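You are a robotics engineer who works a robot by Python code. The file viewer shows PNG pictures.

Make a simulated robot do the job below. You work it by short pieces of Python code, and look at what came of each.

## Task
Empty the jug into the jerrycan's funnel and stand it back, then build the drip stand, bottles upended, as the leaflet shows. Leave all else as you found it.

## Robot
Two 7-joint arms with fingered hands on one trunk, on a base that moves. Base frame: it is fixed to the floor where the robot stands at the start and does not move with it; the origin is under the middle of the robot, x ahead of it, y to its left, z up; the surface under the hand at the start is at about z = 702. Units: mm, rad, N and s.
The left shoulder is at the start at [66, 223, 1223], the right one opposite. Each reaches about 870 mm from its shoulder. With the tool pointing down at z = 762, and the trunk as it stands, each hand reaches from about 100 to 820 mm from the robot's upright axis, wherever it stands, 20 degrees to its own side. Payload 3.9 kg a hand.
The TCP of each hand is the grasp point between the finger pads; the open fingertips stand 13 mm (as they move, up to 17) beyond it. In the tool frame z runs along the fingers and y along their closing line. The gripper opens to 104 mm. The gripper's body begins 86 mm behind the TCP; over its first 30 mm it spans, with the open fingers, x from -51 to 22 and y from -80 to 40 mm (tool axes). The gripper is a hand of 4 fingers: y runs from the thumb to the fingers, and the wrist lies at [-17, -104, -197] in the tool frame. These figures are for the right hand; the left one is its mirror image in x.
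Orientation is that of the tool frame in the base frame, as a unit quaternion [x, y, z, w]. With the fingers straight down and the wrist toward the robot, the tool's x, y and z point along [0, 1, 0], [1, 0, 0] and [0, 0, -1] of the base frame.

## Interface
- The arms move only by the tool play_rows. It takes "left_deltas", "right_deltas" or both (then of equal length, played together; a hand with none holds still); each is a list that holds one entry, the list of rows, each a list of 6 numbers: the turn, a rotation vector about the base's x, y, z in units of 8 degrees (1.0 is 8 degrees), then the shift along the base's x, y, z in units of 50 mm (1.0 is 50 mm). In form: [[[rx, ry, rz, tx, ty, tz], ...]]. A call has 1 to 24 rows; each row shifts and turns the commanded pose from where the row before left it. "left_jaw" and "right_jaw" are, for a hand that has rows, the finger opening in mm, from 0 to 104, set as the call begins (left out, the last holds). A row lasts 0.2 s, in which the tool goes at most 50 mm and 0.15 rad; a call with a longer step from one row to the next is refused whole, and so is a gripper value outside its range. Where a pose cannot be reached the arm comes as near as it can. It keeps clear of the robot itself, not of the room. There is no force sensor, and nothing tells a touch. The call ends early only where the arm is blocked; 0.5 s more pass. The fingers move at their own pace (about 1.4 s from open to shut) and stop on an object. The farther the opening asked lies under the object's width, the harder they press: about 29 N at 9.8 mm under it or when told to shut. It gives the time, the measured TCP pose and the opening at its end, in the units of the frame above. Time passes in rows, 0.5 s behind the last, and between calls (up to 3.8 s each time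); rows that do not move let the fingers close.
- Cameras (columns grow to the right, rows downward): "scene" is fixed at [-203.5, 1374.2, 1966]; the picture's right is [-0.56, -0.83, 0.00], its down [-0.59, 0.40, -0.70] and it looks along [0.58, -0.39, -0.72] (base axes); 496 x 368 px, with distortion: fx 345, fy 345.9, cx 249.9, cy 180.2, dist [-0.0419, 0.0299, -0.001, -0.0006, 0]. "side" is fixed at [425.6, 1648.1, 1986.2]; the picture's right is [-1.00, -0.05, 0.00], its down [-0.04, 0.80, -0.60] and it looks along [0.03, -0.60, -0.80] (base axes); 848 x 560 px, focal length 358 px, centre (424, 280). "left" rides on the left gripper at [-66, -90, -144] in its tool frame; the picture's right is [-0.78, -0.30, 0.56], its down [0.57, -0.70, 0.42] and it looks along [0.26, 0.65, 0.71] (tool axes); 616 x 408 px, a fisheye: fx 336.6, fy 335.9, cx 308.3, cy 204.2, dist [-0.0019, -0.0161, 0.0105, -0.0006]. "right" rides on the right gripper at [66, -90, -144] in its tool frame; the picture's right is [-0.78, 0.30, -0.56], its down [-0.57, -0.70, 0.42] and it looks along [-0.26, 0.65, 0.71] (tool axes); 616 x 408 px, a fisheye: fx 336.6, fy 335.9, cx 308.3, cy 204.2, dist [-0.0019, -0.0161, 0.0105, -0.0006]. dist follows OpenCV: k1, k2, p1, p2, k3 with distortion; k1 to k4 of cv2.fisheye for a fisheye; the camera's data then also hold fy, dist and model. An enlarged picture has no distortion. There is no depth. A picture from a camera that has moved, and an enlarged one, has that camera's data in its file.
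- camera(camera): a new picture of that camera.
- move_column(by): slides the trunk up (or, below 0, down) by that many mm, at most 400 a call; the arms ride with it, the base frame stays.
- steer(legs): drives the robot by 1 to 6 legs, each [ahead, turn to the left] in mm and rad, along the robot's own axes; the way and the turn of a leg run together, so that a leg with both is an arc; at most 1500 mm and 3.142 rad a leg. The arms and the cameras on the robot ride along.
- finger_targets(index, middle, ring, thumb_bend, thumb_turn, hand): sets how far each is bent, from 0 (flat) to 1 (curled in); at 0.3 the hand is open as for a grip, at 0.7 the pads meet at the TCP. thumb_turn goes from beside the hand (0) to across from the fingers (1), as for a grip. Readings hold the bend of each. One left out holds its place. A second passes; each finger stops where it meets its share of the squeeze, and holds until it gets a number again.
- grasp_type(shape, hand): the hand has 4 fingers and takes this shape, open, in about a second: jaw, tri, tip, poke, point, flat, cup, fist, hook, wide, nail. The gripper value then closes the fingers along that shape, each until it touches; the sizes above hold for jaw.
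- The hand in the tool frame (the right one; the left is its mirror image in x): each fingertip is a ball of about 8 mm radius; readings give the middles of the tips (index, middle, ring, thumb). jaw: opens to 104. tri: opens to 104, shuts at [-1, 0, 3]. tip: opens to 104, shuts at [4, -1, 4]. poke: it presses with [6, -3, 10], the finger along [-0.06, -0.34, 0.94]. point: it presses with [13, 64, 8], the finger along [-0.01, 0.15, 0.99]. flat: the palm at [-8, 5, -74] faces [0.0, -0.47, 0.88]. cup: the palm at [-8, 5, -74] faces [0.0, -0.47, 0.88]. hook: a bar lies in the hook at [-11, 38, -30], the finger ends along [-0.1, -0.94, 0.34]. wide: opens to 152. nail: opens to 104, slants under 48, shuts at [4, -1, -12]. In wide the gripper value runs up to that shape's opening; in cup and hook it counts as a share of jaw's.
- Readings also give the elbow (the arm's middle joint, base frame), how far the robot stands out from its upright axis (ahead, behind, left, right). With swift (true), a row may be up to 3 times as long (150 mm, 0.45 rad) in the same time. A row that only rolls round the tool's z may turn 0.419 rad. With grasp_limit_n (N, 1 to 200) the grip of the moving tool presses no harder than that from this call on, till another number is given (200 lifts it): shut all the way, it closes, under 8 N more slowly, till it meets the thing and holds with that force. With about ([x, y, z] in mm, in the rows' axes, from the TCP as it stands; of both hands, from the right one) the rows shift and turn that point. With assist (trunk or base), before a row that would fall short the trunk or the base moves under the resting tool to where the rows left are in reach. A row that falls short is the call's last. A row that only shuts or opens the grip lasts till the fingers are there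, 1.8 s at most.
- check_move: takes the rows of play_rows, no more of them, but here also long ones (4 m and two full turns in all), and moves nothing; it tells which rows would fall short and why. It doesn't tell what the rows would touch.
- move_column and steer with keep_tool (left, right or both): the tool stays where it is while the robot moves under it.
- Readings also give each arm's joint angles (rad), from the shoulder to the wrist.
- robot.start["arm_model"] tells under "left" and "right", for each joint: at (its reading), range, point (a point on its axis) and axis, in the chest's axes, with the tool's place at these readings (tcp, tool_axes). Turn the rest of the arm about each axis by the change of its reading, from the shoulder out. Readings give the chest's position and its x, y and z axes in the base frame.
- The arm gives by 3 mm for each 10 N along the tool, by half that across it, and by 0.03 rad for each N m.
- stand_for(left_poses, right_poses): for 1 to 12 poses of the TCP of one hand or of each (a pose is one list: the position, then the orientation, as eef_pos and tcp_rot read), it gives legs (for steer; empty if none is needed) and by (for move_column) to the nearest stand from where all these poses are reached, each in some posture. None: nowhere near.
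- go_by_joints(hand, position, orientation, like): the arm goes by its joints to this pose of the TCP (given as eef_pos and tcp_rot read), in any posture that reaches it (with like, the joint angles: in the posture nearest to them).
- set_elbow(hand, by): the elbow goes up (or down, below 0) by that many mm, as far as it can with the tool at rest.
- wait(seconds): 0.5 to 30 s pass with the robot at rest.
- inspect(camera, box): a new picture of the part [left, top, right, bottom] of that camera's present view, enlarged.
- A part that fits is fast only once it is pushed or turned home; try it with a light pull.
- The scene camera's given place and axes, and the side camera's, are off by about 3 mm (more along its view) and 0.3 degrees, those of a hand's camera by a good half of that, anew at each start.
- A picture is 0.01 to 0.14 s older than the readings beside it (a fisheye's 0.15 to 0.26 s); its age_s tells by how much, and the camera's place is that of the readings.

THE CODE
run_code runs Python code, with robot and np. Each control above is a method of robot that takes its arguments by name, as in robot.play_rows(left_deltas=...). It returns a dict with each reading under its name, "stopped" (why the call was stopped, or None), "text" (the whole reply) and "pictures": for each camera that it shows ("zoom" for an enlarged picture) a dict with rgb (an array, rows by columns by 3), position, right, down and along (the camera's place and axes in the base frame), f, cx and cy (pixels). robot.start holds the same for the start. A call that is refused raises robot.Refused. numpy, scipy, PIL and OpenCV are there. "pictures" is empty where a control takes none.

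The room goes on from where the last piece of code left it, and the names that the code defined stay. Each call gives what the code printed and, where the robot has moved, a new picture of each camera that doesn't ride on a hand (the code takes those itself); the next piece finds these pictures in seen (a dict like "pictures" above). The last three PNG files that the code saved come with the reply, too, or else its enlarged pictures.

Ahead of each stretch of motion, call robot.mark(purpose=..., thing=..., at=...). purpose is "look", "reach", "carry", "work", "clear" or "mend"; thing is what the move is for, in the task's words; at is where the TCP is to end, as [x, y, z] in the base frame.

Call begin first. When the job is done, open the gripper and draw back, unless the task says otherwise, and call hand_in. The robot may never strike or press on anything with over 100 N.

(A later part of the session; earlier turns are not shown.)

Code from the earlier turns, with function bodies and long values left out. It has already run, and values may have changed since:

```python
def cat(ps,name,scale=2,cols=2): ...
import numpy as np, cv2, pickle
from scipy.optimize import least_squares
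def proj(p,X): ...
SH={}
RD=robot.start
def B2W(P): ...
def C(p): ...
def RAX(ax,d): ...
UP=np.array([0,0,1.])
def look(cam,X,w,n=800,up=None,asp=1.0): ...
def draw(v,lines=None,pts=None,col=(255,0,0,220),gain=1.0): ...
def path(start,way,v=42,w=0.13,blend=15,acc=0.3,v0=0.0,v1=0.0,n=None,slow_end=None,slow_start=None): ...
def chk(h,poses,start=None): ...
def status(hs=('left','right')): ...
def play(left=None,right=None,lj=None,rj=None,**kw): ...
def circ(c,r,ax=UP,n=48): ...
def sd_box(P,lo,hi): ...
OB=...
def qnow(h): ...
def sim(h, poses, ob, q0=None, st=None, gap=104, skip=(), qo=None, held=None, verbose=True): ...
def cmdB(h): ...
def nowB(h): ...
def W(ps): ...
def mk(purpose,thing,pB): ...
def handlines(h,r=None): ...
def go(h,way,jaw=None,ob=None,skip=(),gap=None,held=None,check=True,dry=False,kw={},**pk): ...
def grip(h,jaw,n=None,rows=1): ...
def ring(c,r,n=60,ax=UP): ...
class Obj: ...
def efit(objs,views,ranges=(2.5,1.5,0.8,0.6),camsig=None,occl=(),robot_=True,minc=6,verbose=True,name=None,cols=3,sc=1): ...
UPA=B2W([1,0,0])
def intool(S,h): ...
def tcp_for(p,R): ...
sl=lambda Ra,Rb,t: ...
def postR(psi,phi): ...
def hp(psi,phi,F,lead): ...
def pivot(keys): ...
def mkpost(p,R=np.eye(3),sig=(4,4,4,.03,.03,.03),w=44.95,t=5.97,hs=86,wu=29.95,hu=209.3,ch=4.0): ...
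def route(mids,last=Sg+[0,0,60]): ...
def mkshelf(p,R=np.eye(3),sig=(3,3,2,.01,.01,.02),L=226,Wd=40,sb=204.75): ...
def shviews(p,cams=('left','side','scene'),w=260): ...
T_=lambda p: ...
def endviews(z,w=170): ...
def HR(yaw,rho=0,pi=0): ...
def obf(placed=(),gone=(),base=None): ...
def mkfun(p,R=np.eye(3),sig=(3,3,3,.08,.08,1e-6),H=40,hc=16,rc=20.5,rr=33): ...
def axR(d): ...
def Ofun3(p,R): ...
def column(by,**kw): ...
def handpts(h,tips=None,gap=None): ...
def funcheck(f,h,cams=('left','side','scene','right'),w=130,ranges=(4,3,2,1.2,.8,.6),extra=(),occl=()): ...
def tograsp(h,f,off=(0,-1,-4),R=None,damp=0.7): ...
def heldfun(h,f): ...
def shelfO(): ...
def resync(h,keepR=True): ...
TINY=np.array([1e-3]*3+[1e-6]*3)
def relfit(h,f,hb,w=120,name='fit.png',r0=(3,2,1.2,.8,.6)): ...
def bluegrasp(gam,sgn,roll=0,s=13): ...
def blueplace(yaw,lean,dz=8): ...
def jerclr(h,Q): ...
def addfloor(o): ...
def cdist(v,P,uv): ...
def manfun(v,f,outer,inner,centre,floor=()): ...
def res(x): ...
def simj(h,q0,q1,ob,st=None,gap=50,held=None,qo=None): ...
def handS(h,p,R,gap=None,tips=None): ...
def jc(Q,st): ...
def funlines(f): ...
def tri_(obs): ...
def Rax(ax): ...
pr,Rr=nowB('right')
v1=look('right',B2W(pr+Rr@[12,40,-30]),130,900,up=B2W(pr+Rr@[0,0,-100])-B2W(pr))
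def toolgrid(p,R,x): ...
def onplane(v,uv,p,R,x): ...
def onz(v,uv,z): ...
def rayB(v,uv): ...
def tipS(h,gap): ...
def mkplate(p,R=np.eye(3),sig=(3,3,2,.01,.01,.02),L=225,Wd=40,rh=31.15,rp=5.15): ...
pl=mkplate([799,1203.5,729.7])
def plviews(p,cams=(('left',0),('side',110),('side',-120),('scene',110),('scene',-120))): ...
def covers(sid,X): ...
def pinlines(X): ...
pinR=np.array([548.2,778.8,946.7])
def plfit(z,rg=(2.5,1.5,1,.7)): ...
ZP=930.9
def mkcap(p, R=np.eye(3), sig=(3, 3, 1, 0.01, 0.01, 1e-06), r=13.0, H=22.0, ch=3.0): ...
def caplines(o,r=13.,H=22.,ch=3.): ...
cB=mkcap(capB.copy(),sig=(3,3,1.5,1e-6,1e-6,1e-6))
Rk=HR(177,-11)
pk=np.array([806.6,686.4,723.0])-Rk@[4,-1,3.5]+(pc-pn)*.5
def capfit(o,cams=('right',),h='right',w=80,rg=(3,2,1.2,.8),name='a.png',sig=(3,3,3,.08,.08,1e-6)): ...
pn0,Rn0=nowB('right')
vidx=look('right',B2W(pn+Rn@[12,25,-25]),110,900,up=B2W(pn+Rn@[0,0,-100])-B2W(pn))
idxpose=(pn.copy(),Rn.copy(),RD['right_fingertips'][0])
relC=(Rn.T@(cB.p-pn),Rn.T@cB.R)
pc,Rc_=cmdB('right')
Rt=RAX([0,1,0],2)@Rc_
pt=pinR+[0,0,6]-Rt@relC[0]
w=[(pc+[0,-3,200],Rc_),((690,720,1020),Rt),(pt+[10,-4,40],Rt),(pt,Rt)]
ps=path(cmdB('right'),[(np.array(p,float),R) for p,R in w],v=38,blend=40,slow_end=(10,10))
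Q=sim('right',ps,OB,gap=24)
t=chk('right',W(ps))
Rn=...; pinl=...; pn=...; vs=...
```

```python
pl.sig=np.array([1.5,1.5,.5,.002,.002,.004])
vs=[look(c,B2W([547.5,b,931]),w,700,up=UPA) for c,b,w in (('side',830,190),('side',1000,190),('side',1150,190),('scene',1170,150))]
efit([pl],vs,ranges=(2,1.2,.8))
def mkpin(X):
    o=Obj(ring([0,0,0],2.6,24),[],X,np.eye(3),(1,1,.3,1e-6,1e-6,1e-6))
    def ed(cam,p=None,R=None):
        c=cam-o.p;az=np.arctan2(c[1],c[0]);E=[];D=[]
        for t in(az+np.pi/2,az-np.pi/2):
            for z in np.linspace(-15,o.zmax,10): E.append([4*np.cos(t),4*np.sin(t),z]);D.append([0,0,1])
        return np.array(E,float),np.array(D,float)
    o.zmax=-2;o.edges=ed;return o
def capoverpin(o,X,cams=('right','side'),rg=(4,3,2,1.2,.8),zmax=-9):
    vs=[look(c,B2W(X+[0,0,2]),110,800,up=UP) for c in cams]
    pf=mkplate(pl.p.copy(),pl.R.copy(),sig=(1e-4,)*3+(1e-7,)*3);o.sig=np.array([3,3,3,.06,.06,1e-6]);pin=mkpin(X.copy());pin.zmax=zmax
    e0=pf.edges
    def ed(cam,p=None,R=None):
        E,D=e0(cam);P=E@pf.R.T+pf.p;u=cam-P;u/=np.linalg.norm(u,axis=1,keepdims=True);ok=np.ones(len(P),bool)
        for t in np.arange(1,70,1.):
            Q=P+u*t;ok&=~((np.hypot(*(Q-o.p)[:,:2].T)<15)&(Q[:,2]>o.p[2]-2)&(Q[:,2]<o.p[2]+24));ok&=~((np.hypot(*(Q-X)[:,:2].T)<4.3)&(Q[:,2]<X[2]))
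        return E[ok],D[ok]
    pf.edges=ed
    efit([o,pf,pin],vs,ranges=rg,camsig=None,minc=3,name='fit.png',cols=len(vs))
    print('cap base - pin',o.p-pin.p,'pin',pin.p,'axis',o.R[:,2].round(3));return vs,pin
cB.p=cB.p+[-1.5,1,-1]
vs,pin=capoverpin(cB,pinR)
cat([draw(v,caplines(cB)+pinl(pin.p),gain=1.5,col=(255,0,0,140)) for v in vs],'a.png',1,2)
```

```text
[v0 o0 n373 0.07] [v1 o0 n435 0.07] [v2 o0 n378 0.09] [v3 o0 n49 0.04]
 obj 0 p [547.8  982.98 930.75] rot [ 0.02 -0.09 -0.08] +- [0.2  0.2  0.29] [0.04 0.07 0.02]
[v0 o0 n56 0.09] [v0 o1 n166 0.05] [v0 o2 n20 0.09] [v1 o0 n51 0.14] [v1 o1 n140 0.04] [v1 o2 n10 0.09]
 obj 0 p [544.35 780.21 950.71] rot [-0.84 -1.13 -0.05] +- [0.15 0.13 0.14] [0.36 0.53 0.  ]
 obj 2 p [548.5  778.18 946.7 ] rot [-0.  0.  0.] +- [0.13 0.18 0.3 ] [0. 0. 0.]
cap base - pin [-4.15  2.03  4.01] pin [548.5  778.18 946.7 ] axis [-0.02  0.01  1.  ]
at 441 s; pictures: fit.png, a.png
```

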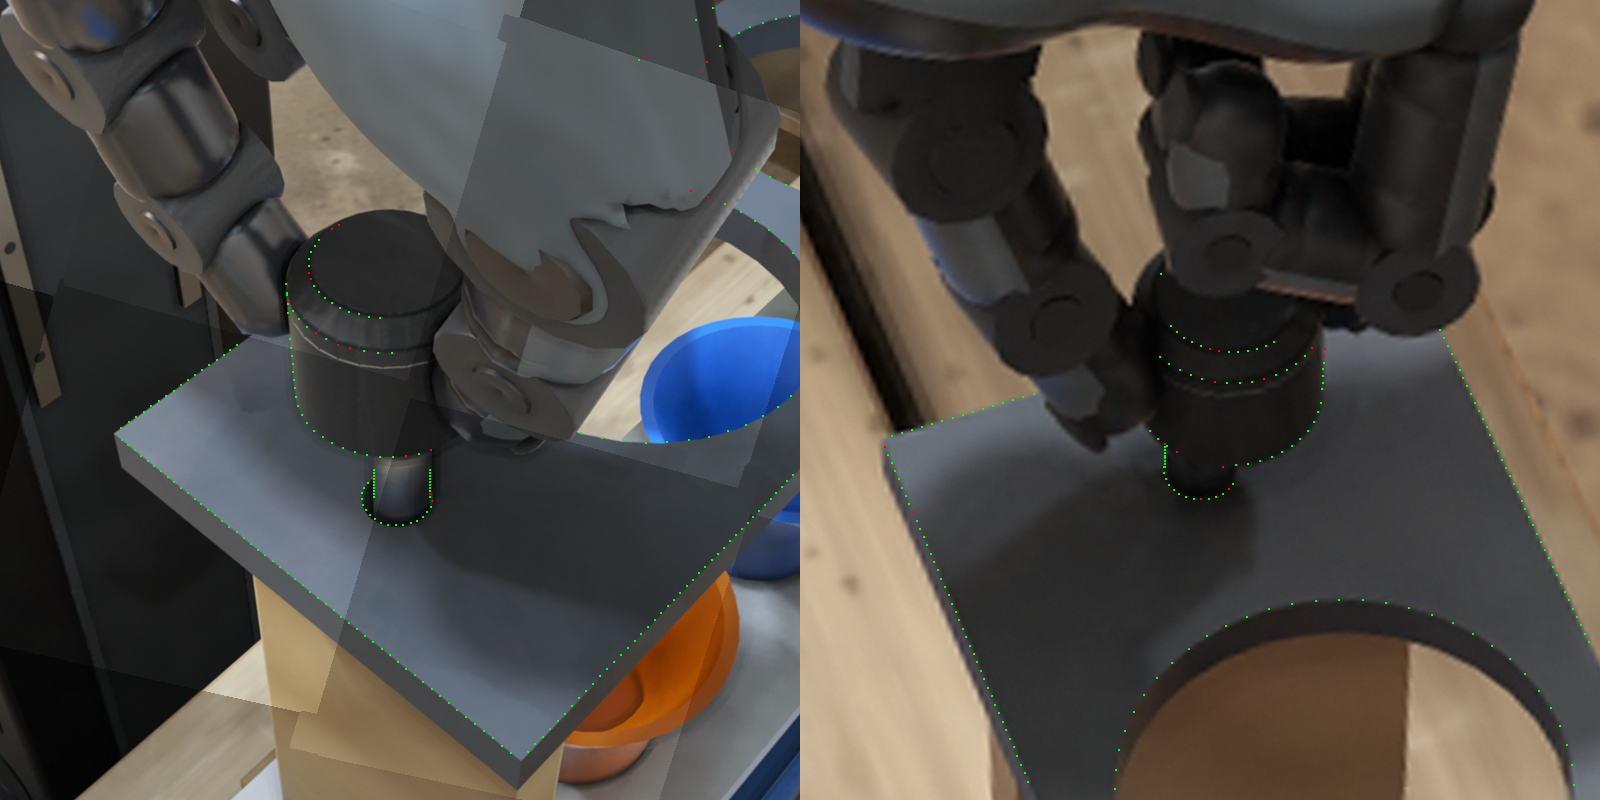

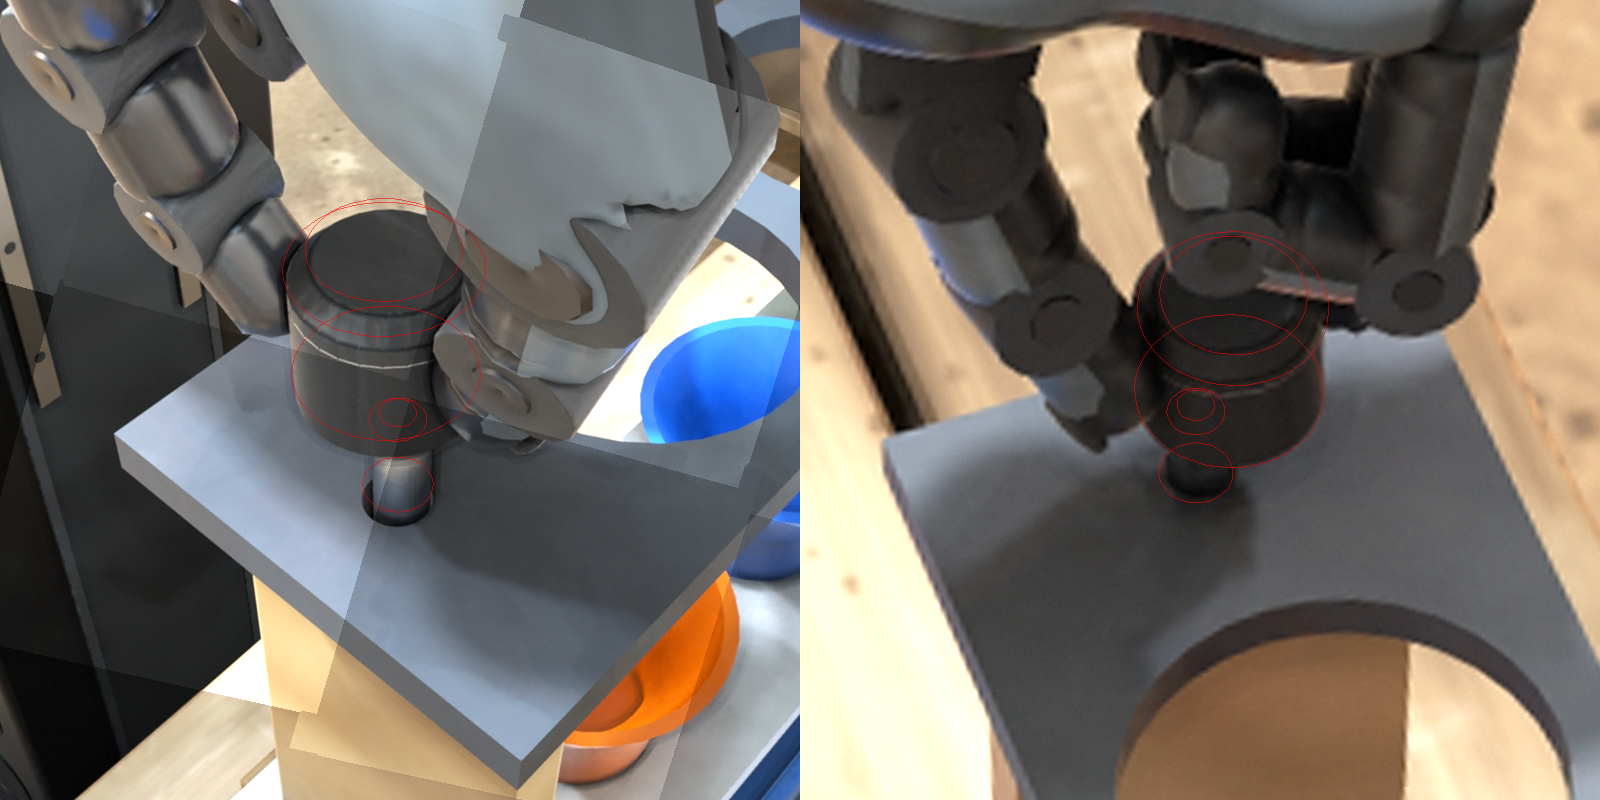

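```python
pinR=pin.p.copy();pc,Rc_=cmdB('right');pn0,Rn0=nowB('right')
r=go('right',[(pc+[3.2,-2.0,-1.5],Rc_)],v=2.5,blend=.5)
pn,Rn=nowB('right');print(pn-pn0);cB.p=cB.p+pn-pn0
vs,pin=capoverpin(cB,pinR,rg=(2.5,1.5,1,.7),zmax=-10)
```

```text
[ 4.88 -2.76 -0.4 ]
[v0 o0 n53 0.09] [v0 o1 n142 0.05] [v0 o2 n9 0.31] [v1 o0 n54 0.11] [v1 o1 n135 0.05] [v1 o2 n14 0.28]
 obj 0 p [547.84 776.66 949.15] rot [-1.11 -0.3  -0.04] +- [0.12 0.11 0.13] [0.35 0.43 0.  ]
 obj 2 p [548.45 778.2  946.7 ] rot [-0. -0.  0.] +- [0.13 0.24 0.3 ] [0. 0. 0.]
cap base - pin [-0.61 -1.54  2.45] pin [548.45 778.2  946.7 ] axis [-0.01  0.02  1.  ]
at 447 s; pictures: scene, side, fit.png
```

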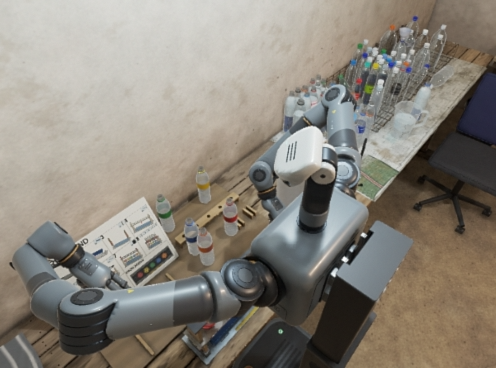

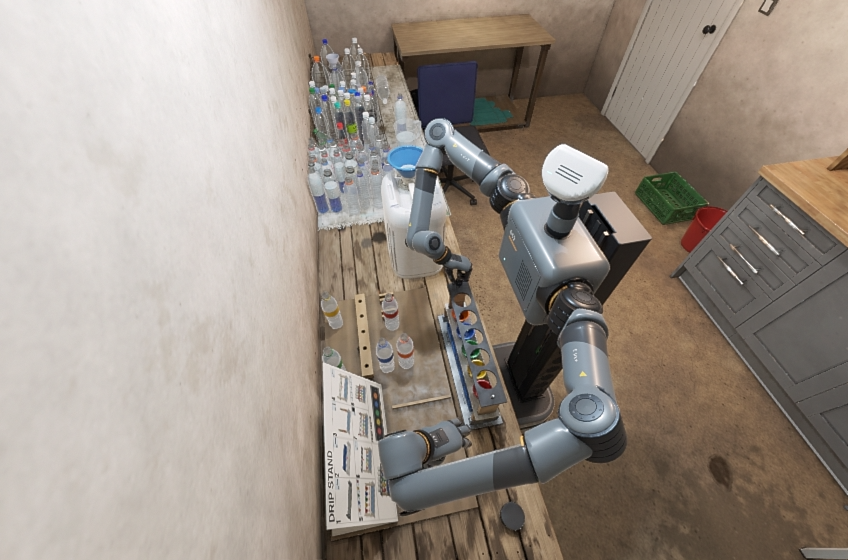

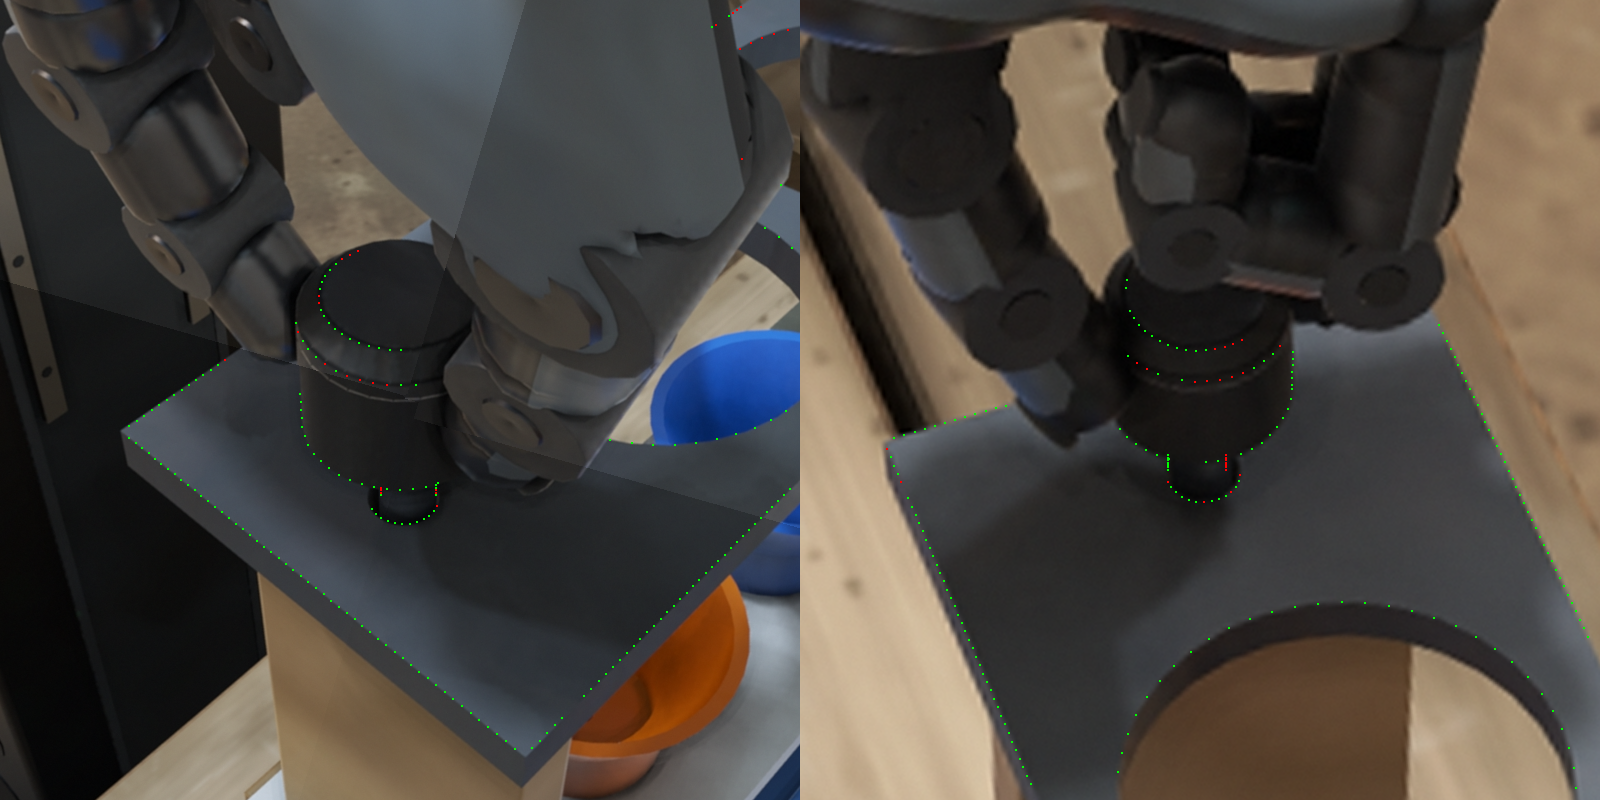

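```python
pc,Rc_=cmdB('right');pn0,Rn0=nowB('right')
mk('work','black cap',pc+[.5,1.3,-19])
r=go('right',[(pc+[.5,1.3,-.5],Rc_),(pc+[.5,1.3,-8],Rc_)],v=1.6,blend=.3)
pn,Rn=nowB('right');print(pn-pn0,RD['right_fingertips']);cB.p=cB.p+pn-pn0
def capon(o,X,cams=('right','side'),rg=(4,2.5,1.5,1,.7)):
    vs=[look(c,B2W(X+[0,0,-3]),110,800,up=UP) for c in cams]
    pf=mkplate(pl.p.copy(),pl.R.copy(),sig=(1e-4,)*3+(1e-7,)*3);o.sig=np.array([2,2,3,.06,.06,1e-6]);e0=pf.edges
    def ed(cam,p=None,R=None):
        E,D=e0(cam);P=E@pf.R.T+pf.p;u=cam-P;u/=np.linalg.norm(u,axis=1,keepdims=True);ok=np.hypot(*(P-X)[:,:2].T)>8
        for t in np.arange(1,70,1.):
            Q=P+u*t;ok&=~((np.hypot(*(Q-o.p)[:,:2].T)<15)&(Q[:,2]>o.p[2]-2)&(Q[:,2]<o.p[2]+24))
        return E[ok],D[ok]
    pf.edges=ed
    efit([o,pf],vs,ranges=rg,minc=3,name='fit.png',cols=len(vs))
    pn,Rn=nowB('right')
    print('cap base - pin',(o.p-X)[:2],'over plate',round(o.p[2]-pl.p[2],2),'axis',o.R[:,2].round(3),'mid in tool',Rn.T@(o.p+o.R[:,2]*14-pn));return vs
vs=capon(cB,pinR)
```

```text
[ 2.45  0.73 -9.  ] [[8.4, 15.7, 3.9], [-10.8, -2.1, -56.9], [-29.3, -3.6, -64.9], [0.4, -18.9, 3.7]]
[v0 o0 n48 0.07] [v0 o1 n121 0.02] [v1 o0 n49 0.14] [v1 o1 n117 0.04]
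 obj 0 p [548.45 778.25 941.21] rot [-1.08 -0.22 -0.04] +- [0.15 0.15 0.14] [0.4  0.47 0.  ]
cap base - pin [-0.05  0.06] over plate 10.46 axis [-0.    0.02  1.  ] mid in tool [1.17 3.01 3.13]
at 453 s; pictures: scene, side, fit.png
```

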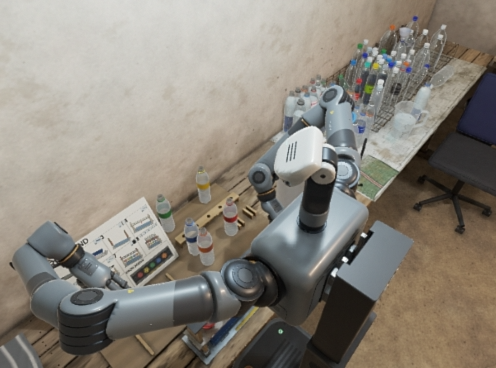

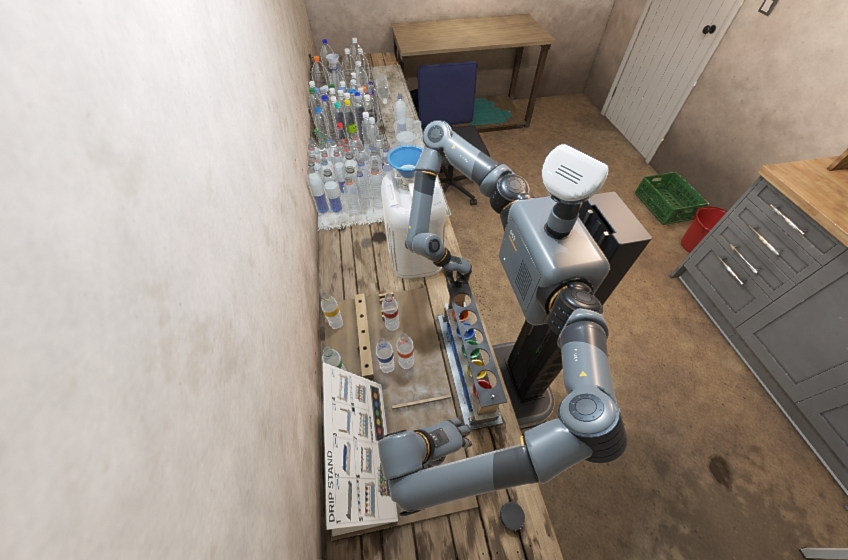

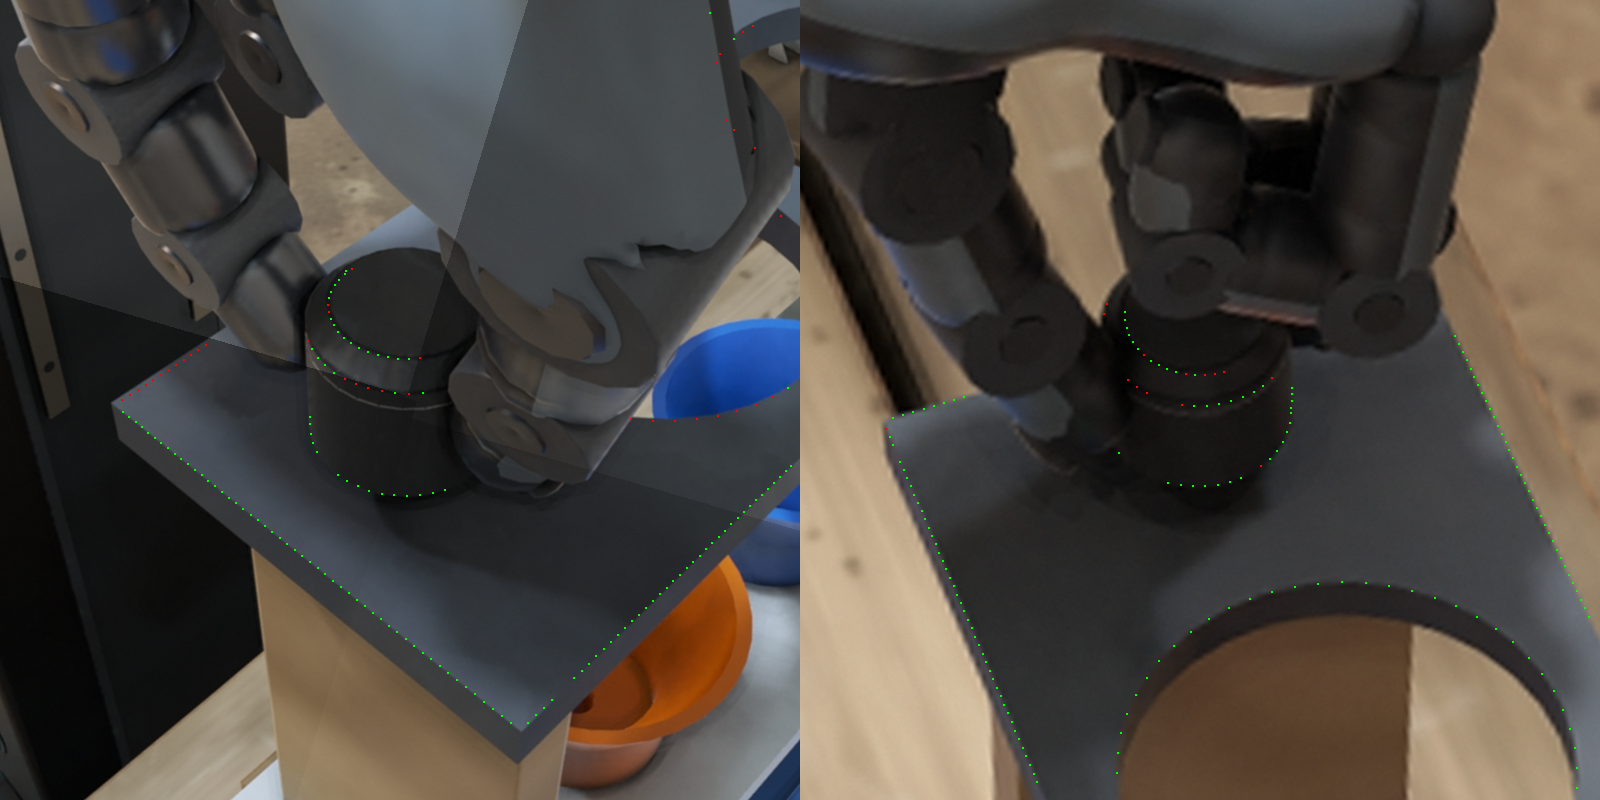

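```python
pc,Rc_=cmdB('right');pn0,Rn0=nowB('right')
r=go('right',[(pc+[-.5,0,-8],Rc_),(pc+[-.5,0,-14.5],Rc_)],v=2,blend=.3,kw=dict(grasp_limit_n=20))
pn,Rn=nowB('right');print(pn-pn0,RD['right_fingertips']);status(('right',));cB.p=cB.p+[0,0,-10]
vs=capon(cB,pinR)
```

```text
[ -3.25   0.6  -11.1 ] [[7.6, 15.0, 4.4], [-10.8, -2.1, -56.9], [-29.3, -3.6, -64.9], [-1.6, -17.5, 2.9]]
right B [548.29 779.51 947.3 ] err [-1.65 -1.47  4.35] [-0.02 -0.02  0.09] gap 17.0 q [ 1.61  1.34 -2.14  2.24 -0.97  1.09  0.73] elb [ 572.78  480.28 1332.7 ]
t 457.4 chest [ 306.58  921.88 1249.8 ] base [76.5, 966.9, 0.261]
[v0 o0 n56 0.08] [v0 o1 n140 0.06] [v1 o0 n40 0.13] [v1 o1 n107 0.04]
 obj 0 p [547.97 778.47 931.2 ] rot [-1.33 -1.68 -0.05] +- [0.14 0.14 0.15] [0.39 0.53 0.  ]
cap base - pin [-0.53  0.29] over plate 0.45 axis [-0.03  0.02  1.  ] mid in tool [1.14 0.62 1.95]
at 460 s; pictures: scene, side, fit.png
```

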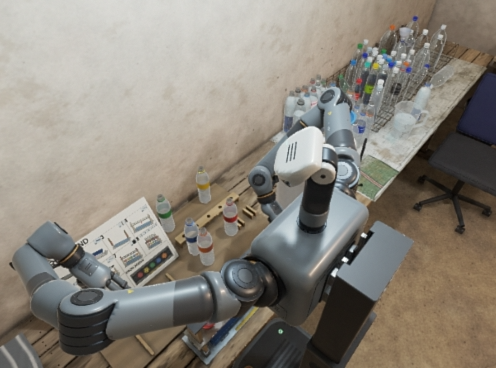

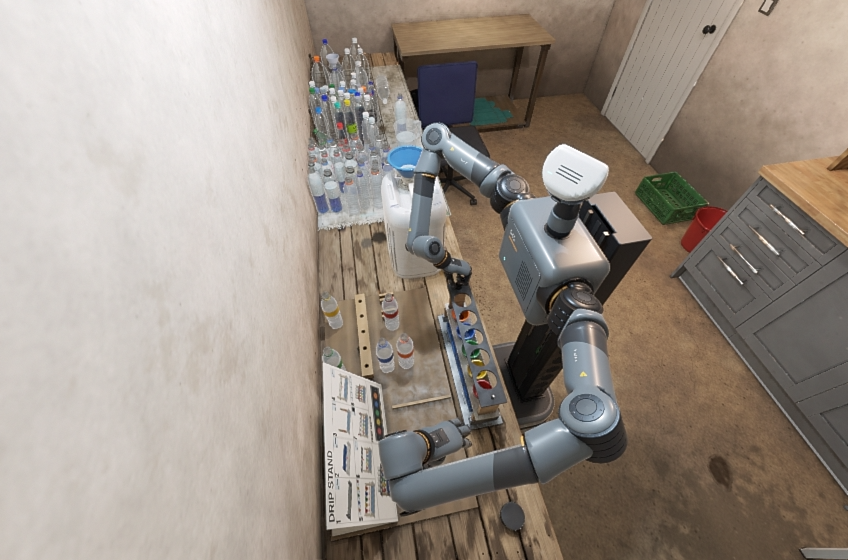

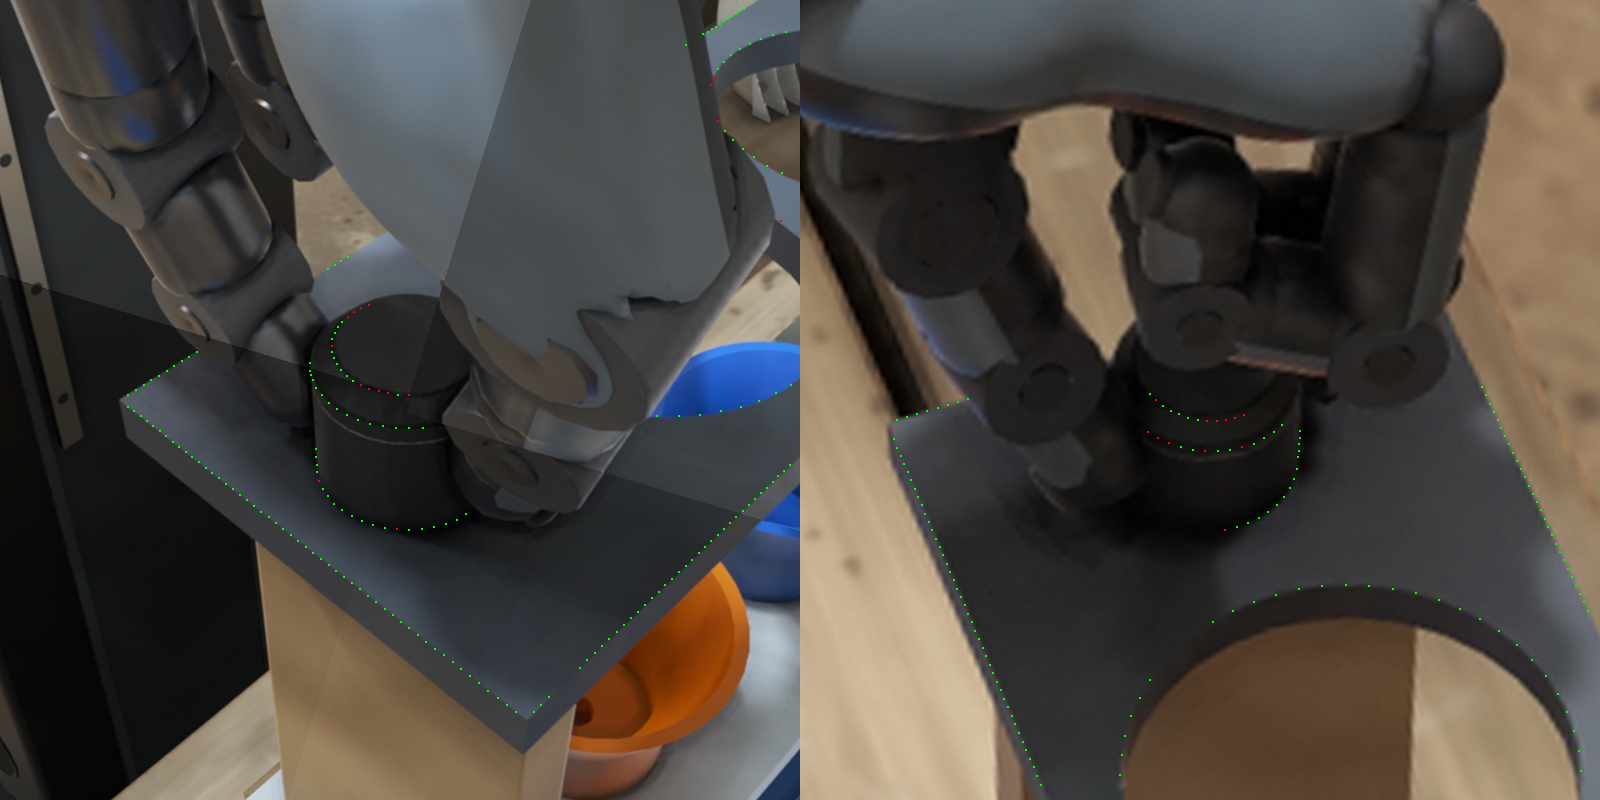

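```python
pc,Rc_=cmdB('right');pn0,Rn0=nowB('right');pl0=(pl.p.copy(),pl.R.copy())
r=go('right',[(pc+[0,0,7.5],Rc_)],v=2.5,blend=.3)
pn,Rn=nowB('right');print(pn-pn0,RD['right_fingertips']);status(('right',))
vs=[look(c,B2W([547.5,b,931]),w,700,up=UPA) for c,b,w in (('side',830,190),('side',1000,190),('side',1150,190),('scene',1170,150),('right',790,130))]
pl2=mkplate(pl.p.copy(),pl.R.copy(),sig=(1,1,2,.01,.01,.004));efit([pl2],vs,ranges=(3,2,1.2,.8));print('right end rise',(pl2.p+pl2.R@[0,-205,0])-(pl.p+pl.R@[0,-205,0]))
cB.p=cB.p+[0,0,2];vs=capon(cB,pinR)
```

```text
[ 0.75 -1.53  2.4 ] [[7.6, 15.0, 4.4], [-10.8, -2.1, -56.9], [-29.3, -3.6, -64.9], [0.8, -18.4, 3.5]]
right B [549.05 777.98 949.7 ] err [-0.89 -3.   -0.75] [ 0.05 -0.11  0.08] gap 16.7 q [ 1.62  1.35 -2.13  2.25 -0.97  1.09  0.73] elb [ 569.04  482.65 1331.6 ]
t 464.4 chest [ 307.31  921.49 1249.6 ] base [76.5, 966.9, 0.261]
[v0 o0 n336 0.04] [v1 o0 n437 0.07] [v2 o0 n377 0.08] [v3 o0 n48 0.03] [v4 o0 n197 0.03]
 obj 0 p [547.74 981.74 931.29] rot [-0.23 -0.09 -0.09] +- [0.19 0.19 0.32] [0.04 0.08 0.02]
right end rise [-0.11 -1.24  1.44]
[v0 o0 n48 0.09] [v0 o1 n146 0.05] [v1 o0 n50 0.14] [v1 o1 n113 0.05]
 obj 0 p [547.96 777.93 931.58] rot [-1.23 -1.26 -0.05] +- [0.15 0.16 0.15] [0.39 0.46 0.  ]
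cap base - pin [-0.54 -0.25] over plate 0.83 axis [-0.02  0.02  1.  ] mid in tool [0.61 1.27 4.13]
at 476 s; pictures: scene, side, fit.png
```

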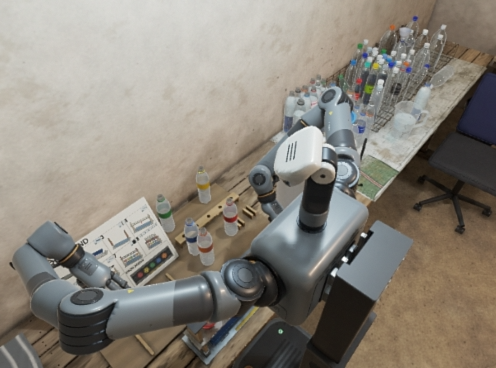

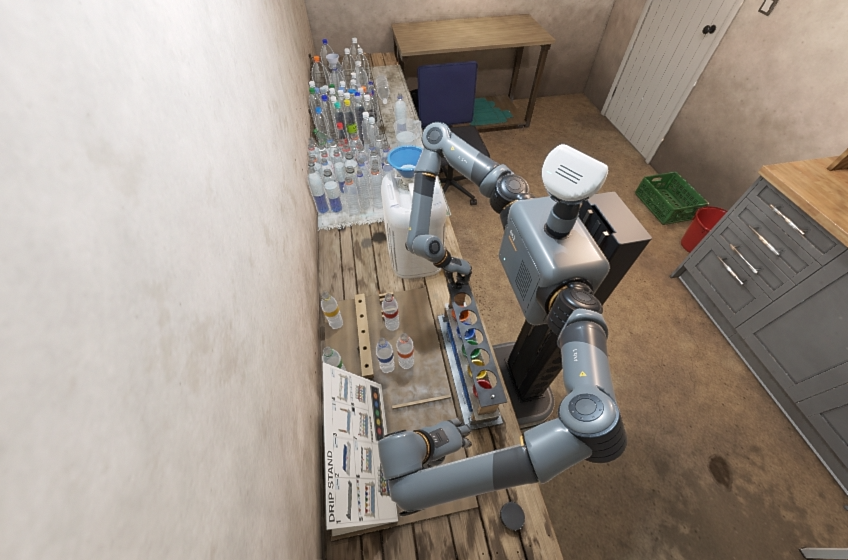

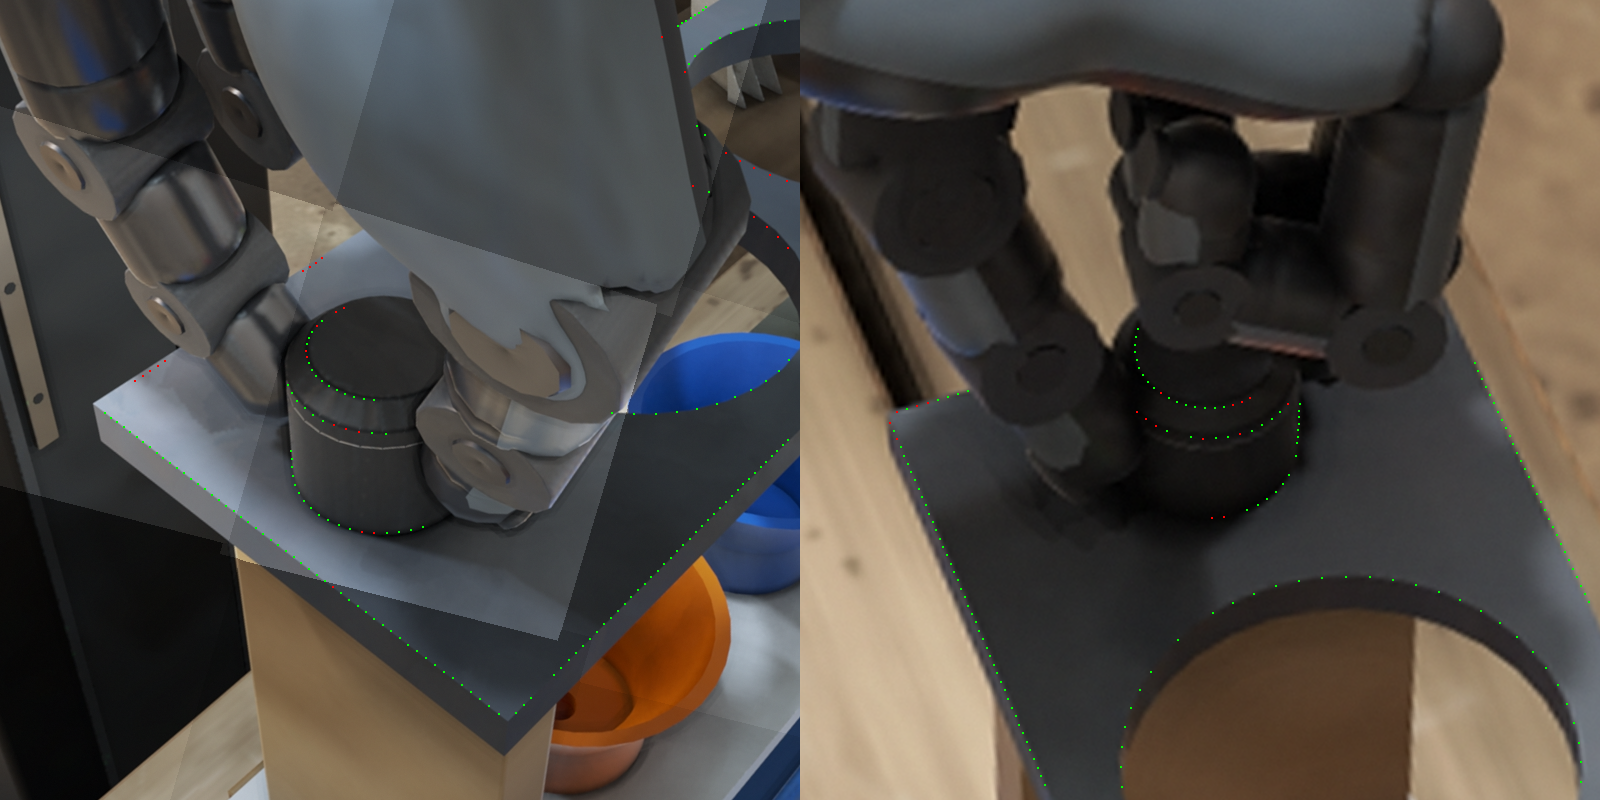

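```python
plk=pl;pl=pl2;vs=capon(cB,pinR+[0,-1,0]);print('cap over plate end',cB.p[2]-(pl2.p+pl2.R@[0,-205,0])[2]);pl=plk
ids=[s for s in SH if s.startswith('side')][-3:];print(ids)
vv=[look(s,B2W(np.array([560,790,860.])),230,640,up=UP) for s in ids]
cat([draw(v,[B2W(poly_) for poly_ in [np.array([[587.7,758.3,930.8],[587.7,900,930.8]]),np.array([[587.7,758.3,930.8],[507.7,758.3,930.8]])]],col=(255,0,0,120)) for v in vv],'a.png',1,3)
```

```text
[v0 o0 n52 0.11] [v0 o1 n151 0.03] [v1 o0 n47 0.16] [v1 o1 n110 0.05]
 obj 0 p [547.95 776.98 932.59] rot [-0.82 -1.46 -0.06] +- [0.15 0.14 0.14] [0.38 0.48 0.  ]
cap base - pin [-0.55 -0.2 ] over plate 1.3 axis [-0.03  0.01  1.  ] mid in tool [1.46 1.31 2.94]
cap over plate end 0.46048965984823553
['side316', 'side318', 'side319']
at 483 s; pictures: fit.png, a.png
```

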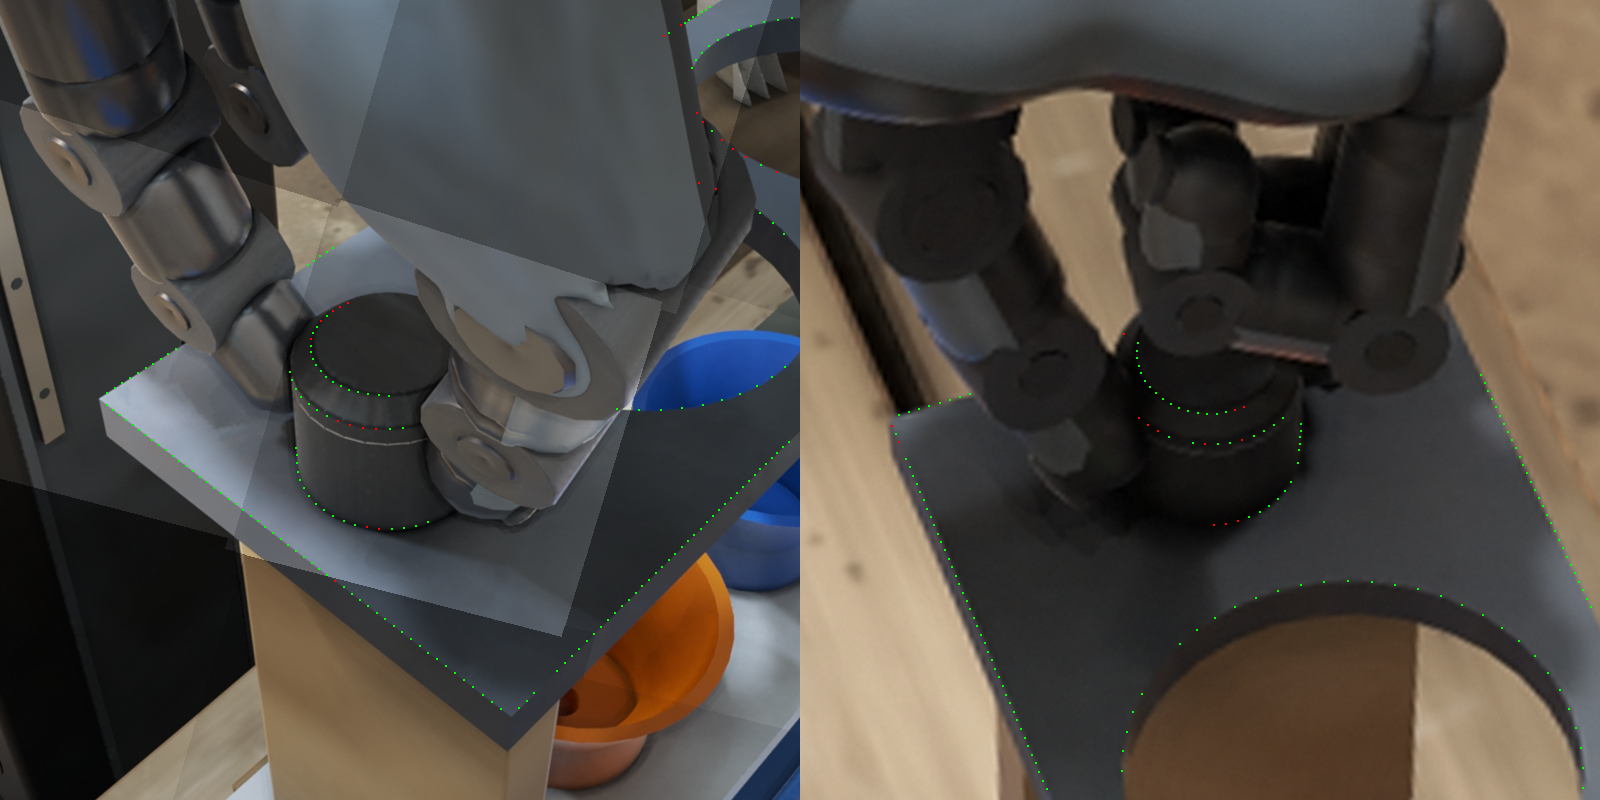

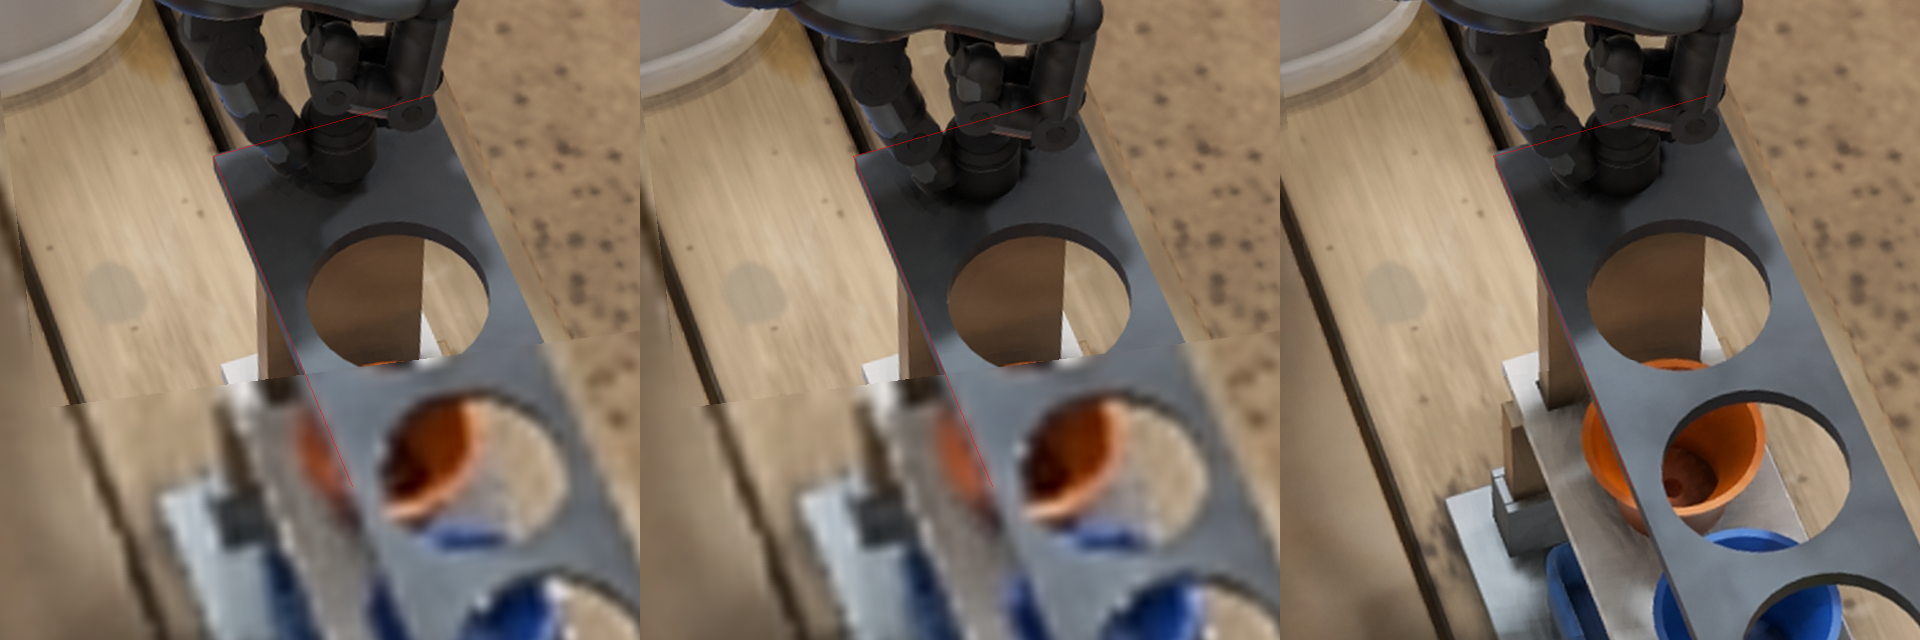

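```python
pc,Rc_=cmdB('right')
r=go('right',[(pc+[0,1.2,-5],Rc_)],v=2.5,blend=.3)
mk('clear','black cap',pc+[0,0,60])
r=go('right',[(pc+[0,1.2,-3],Rc_)],jaw=46,v=1,n=4);print(RD['right_fingertips'])
OB['capR']=lambda P:sd_box(P,[535,765,930],[561,791,953.3])
pn_,Rn_,tp=idxpose
cat([draw(vidx,toolgrid(pn_,Rn_,18),col=(255,0,0,70),gain=1.8)],'a.png',1,1);print(tp)
```

```text
[[9.3, 29.7, 3.9], [-11.0, -3.2, -45.7], [-29.2, -7.3, -54.0], [-0.1, -31.3, 3.3]]
[7.7, 17.0, 3.7]
at 490 s; pictures: scene, side, a.png
```

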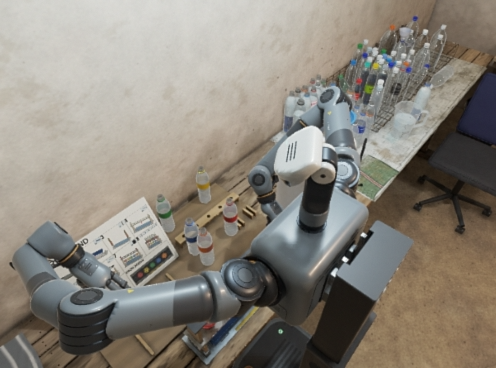

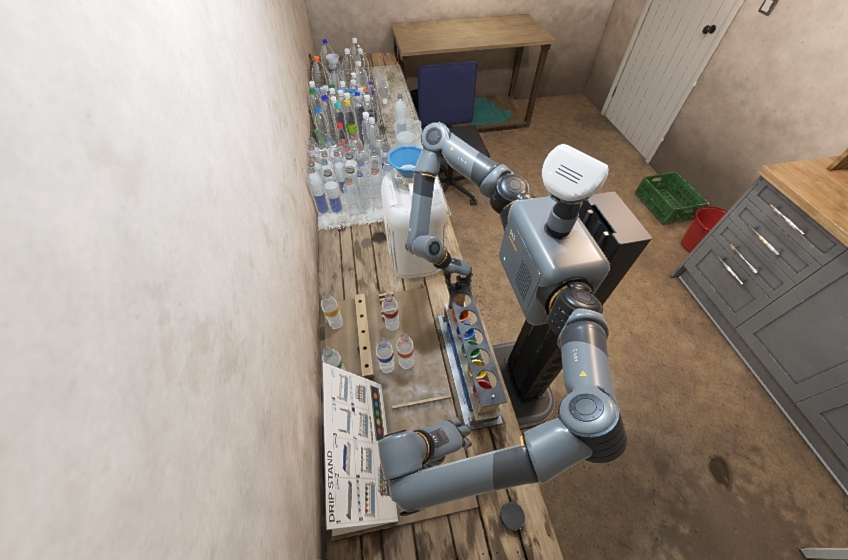

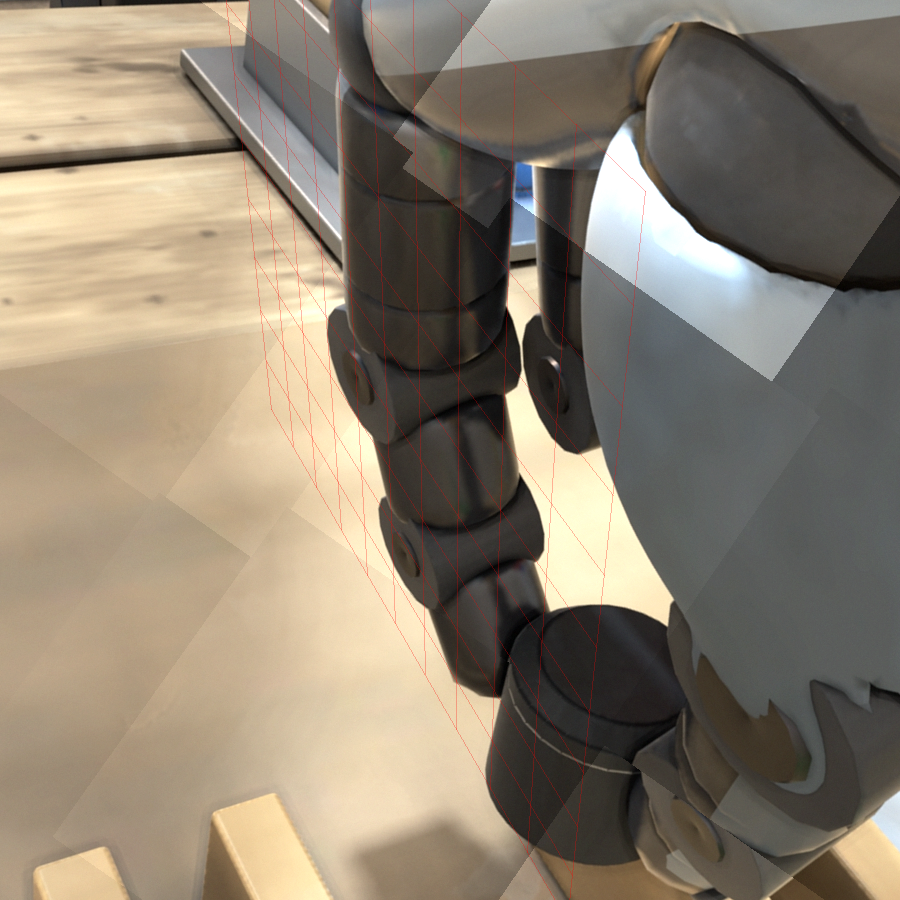

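```python
obsF=[(v1,pr,Rr,(375,413),(386,538),np.array([10.5,48.3,4.1])),(vidx,pn_,Rn_,(357,378),(405,553),np.array(tp))]
def chain(K,ang,L3):
    P=[np.array(K)]
    for a_,L in zip(ang,(45,25,L3)): P.append(P[-1]+L*np.array([np.sin(a_),np.cos(a_)]))
    return np.array(P)
def resF(x):
    K=x[:2];L3=x[2];off=x[3];r=[]
    for i,(v,p,R,u1,u2,tp_) in enumerate(obsF):
        P=chain(K,x[4+3*i:7+3*i],L3);xs=12+(tp_[0]-12)*(P[:,1]-K[1])/(P[3,1]-K[1])
        for j,u in((1,u1),(2,u2)): r+=list((proj(C(v),B2W((p+R@[xs[j]+off,*P[j]])[None]))[0]-u)/5)
        r+=list((P[3]-tp_[1:])/.6)
    return np.r_[r,(K[0]-31)/4,(K[1]+78)/4,(L3-18)/1.5,(off-9.5)/1.]
s=least_squares(resF,[31,-78,18,9.5,.5,0,-.3,.1,-.3,-.6]);x=s.x;print(x[:4],np.degrees(x[4:]),s.fun.round(1))
for i in(0,1): print(chain(x[:2],x[4+3*i:7+3*i],x[2]).round(1))
# the ring and middle fingers as the side camera shows them
pn,Rn=nowB('right');v=look('side',B2W(pn+Rn@[0,0,-35]),150,900,up=UP);cat([draw(v,gain=2.2)],'a.png',1,1)
```

```text
[ 29.01 -78.81  16.08  10.34] [ 19.86   1.26  12.51   4.78 -20.47 -26.18] [ 0.1 -0.2 -0.6  0.4  0.   0.2  0.9 -0.7 -0.1  0.  -0.1  0.3 -0.5 -0.2 -1.3  0.8]
[[ 29.  -78.8]
 [ 44.3 -36.5]
 [ 44.8 -11.5]
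 [ 48.3   4.2]]
[[ 29.  -78.8]
 [ 32.8 -34. ]
 [ 24.  -10.5]
 [ 16.9   3.9]]
at 492 s; pictures: a.png
```

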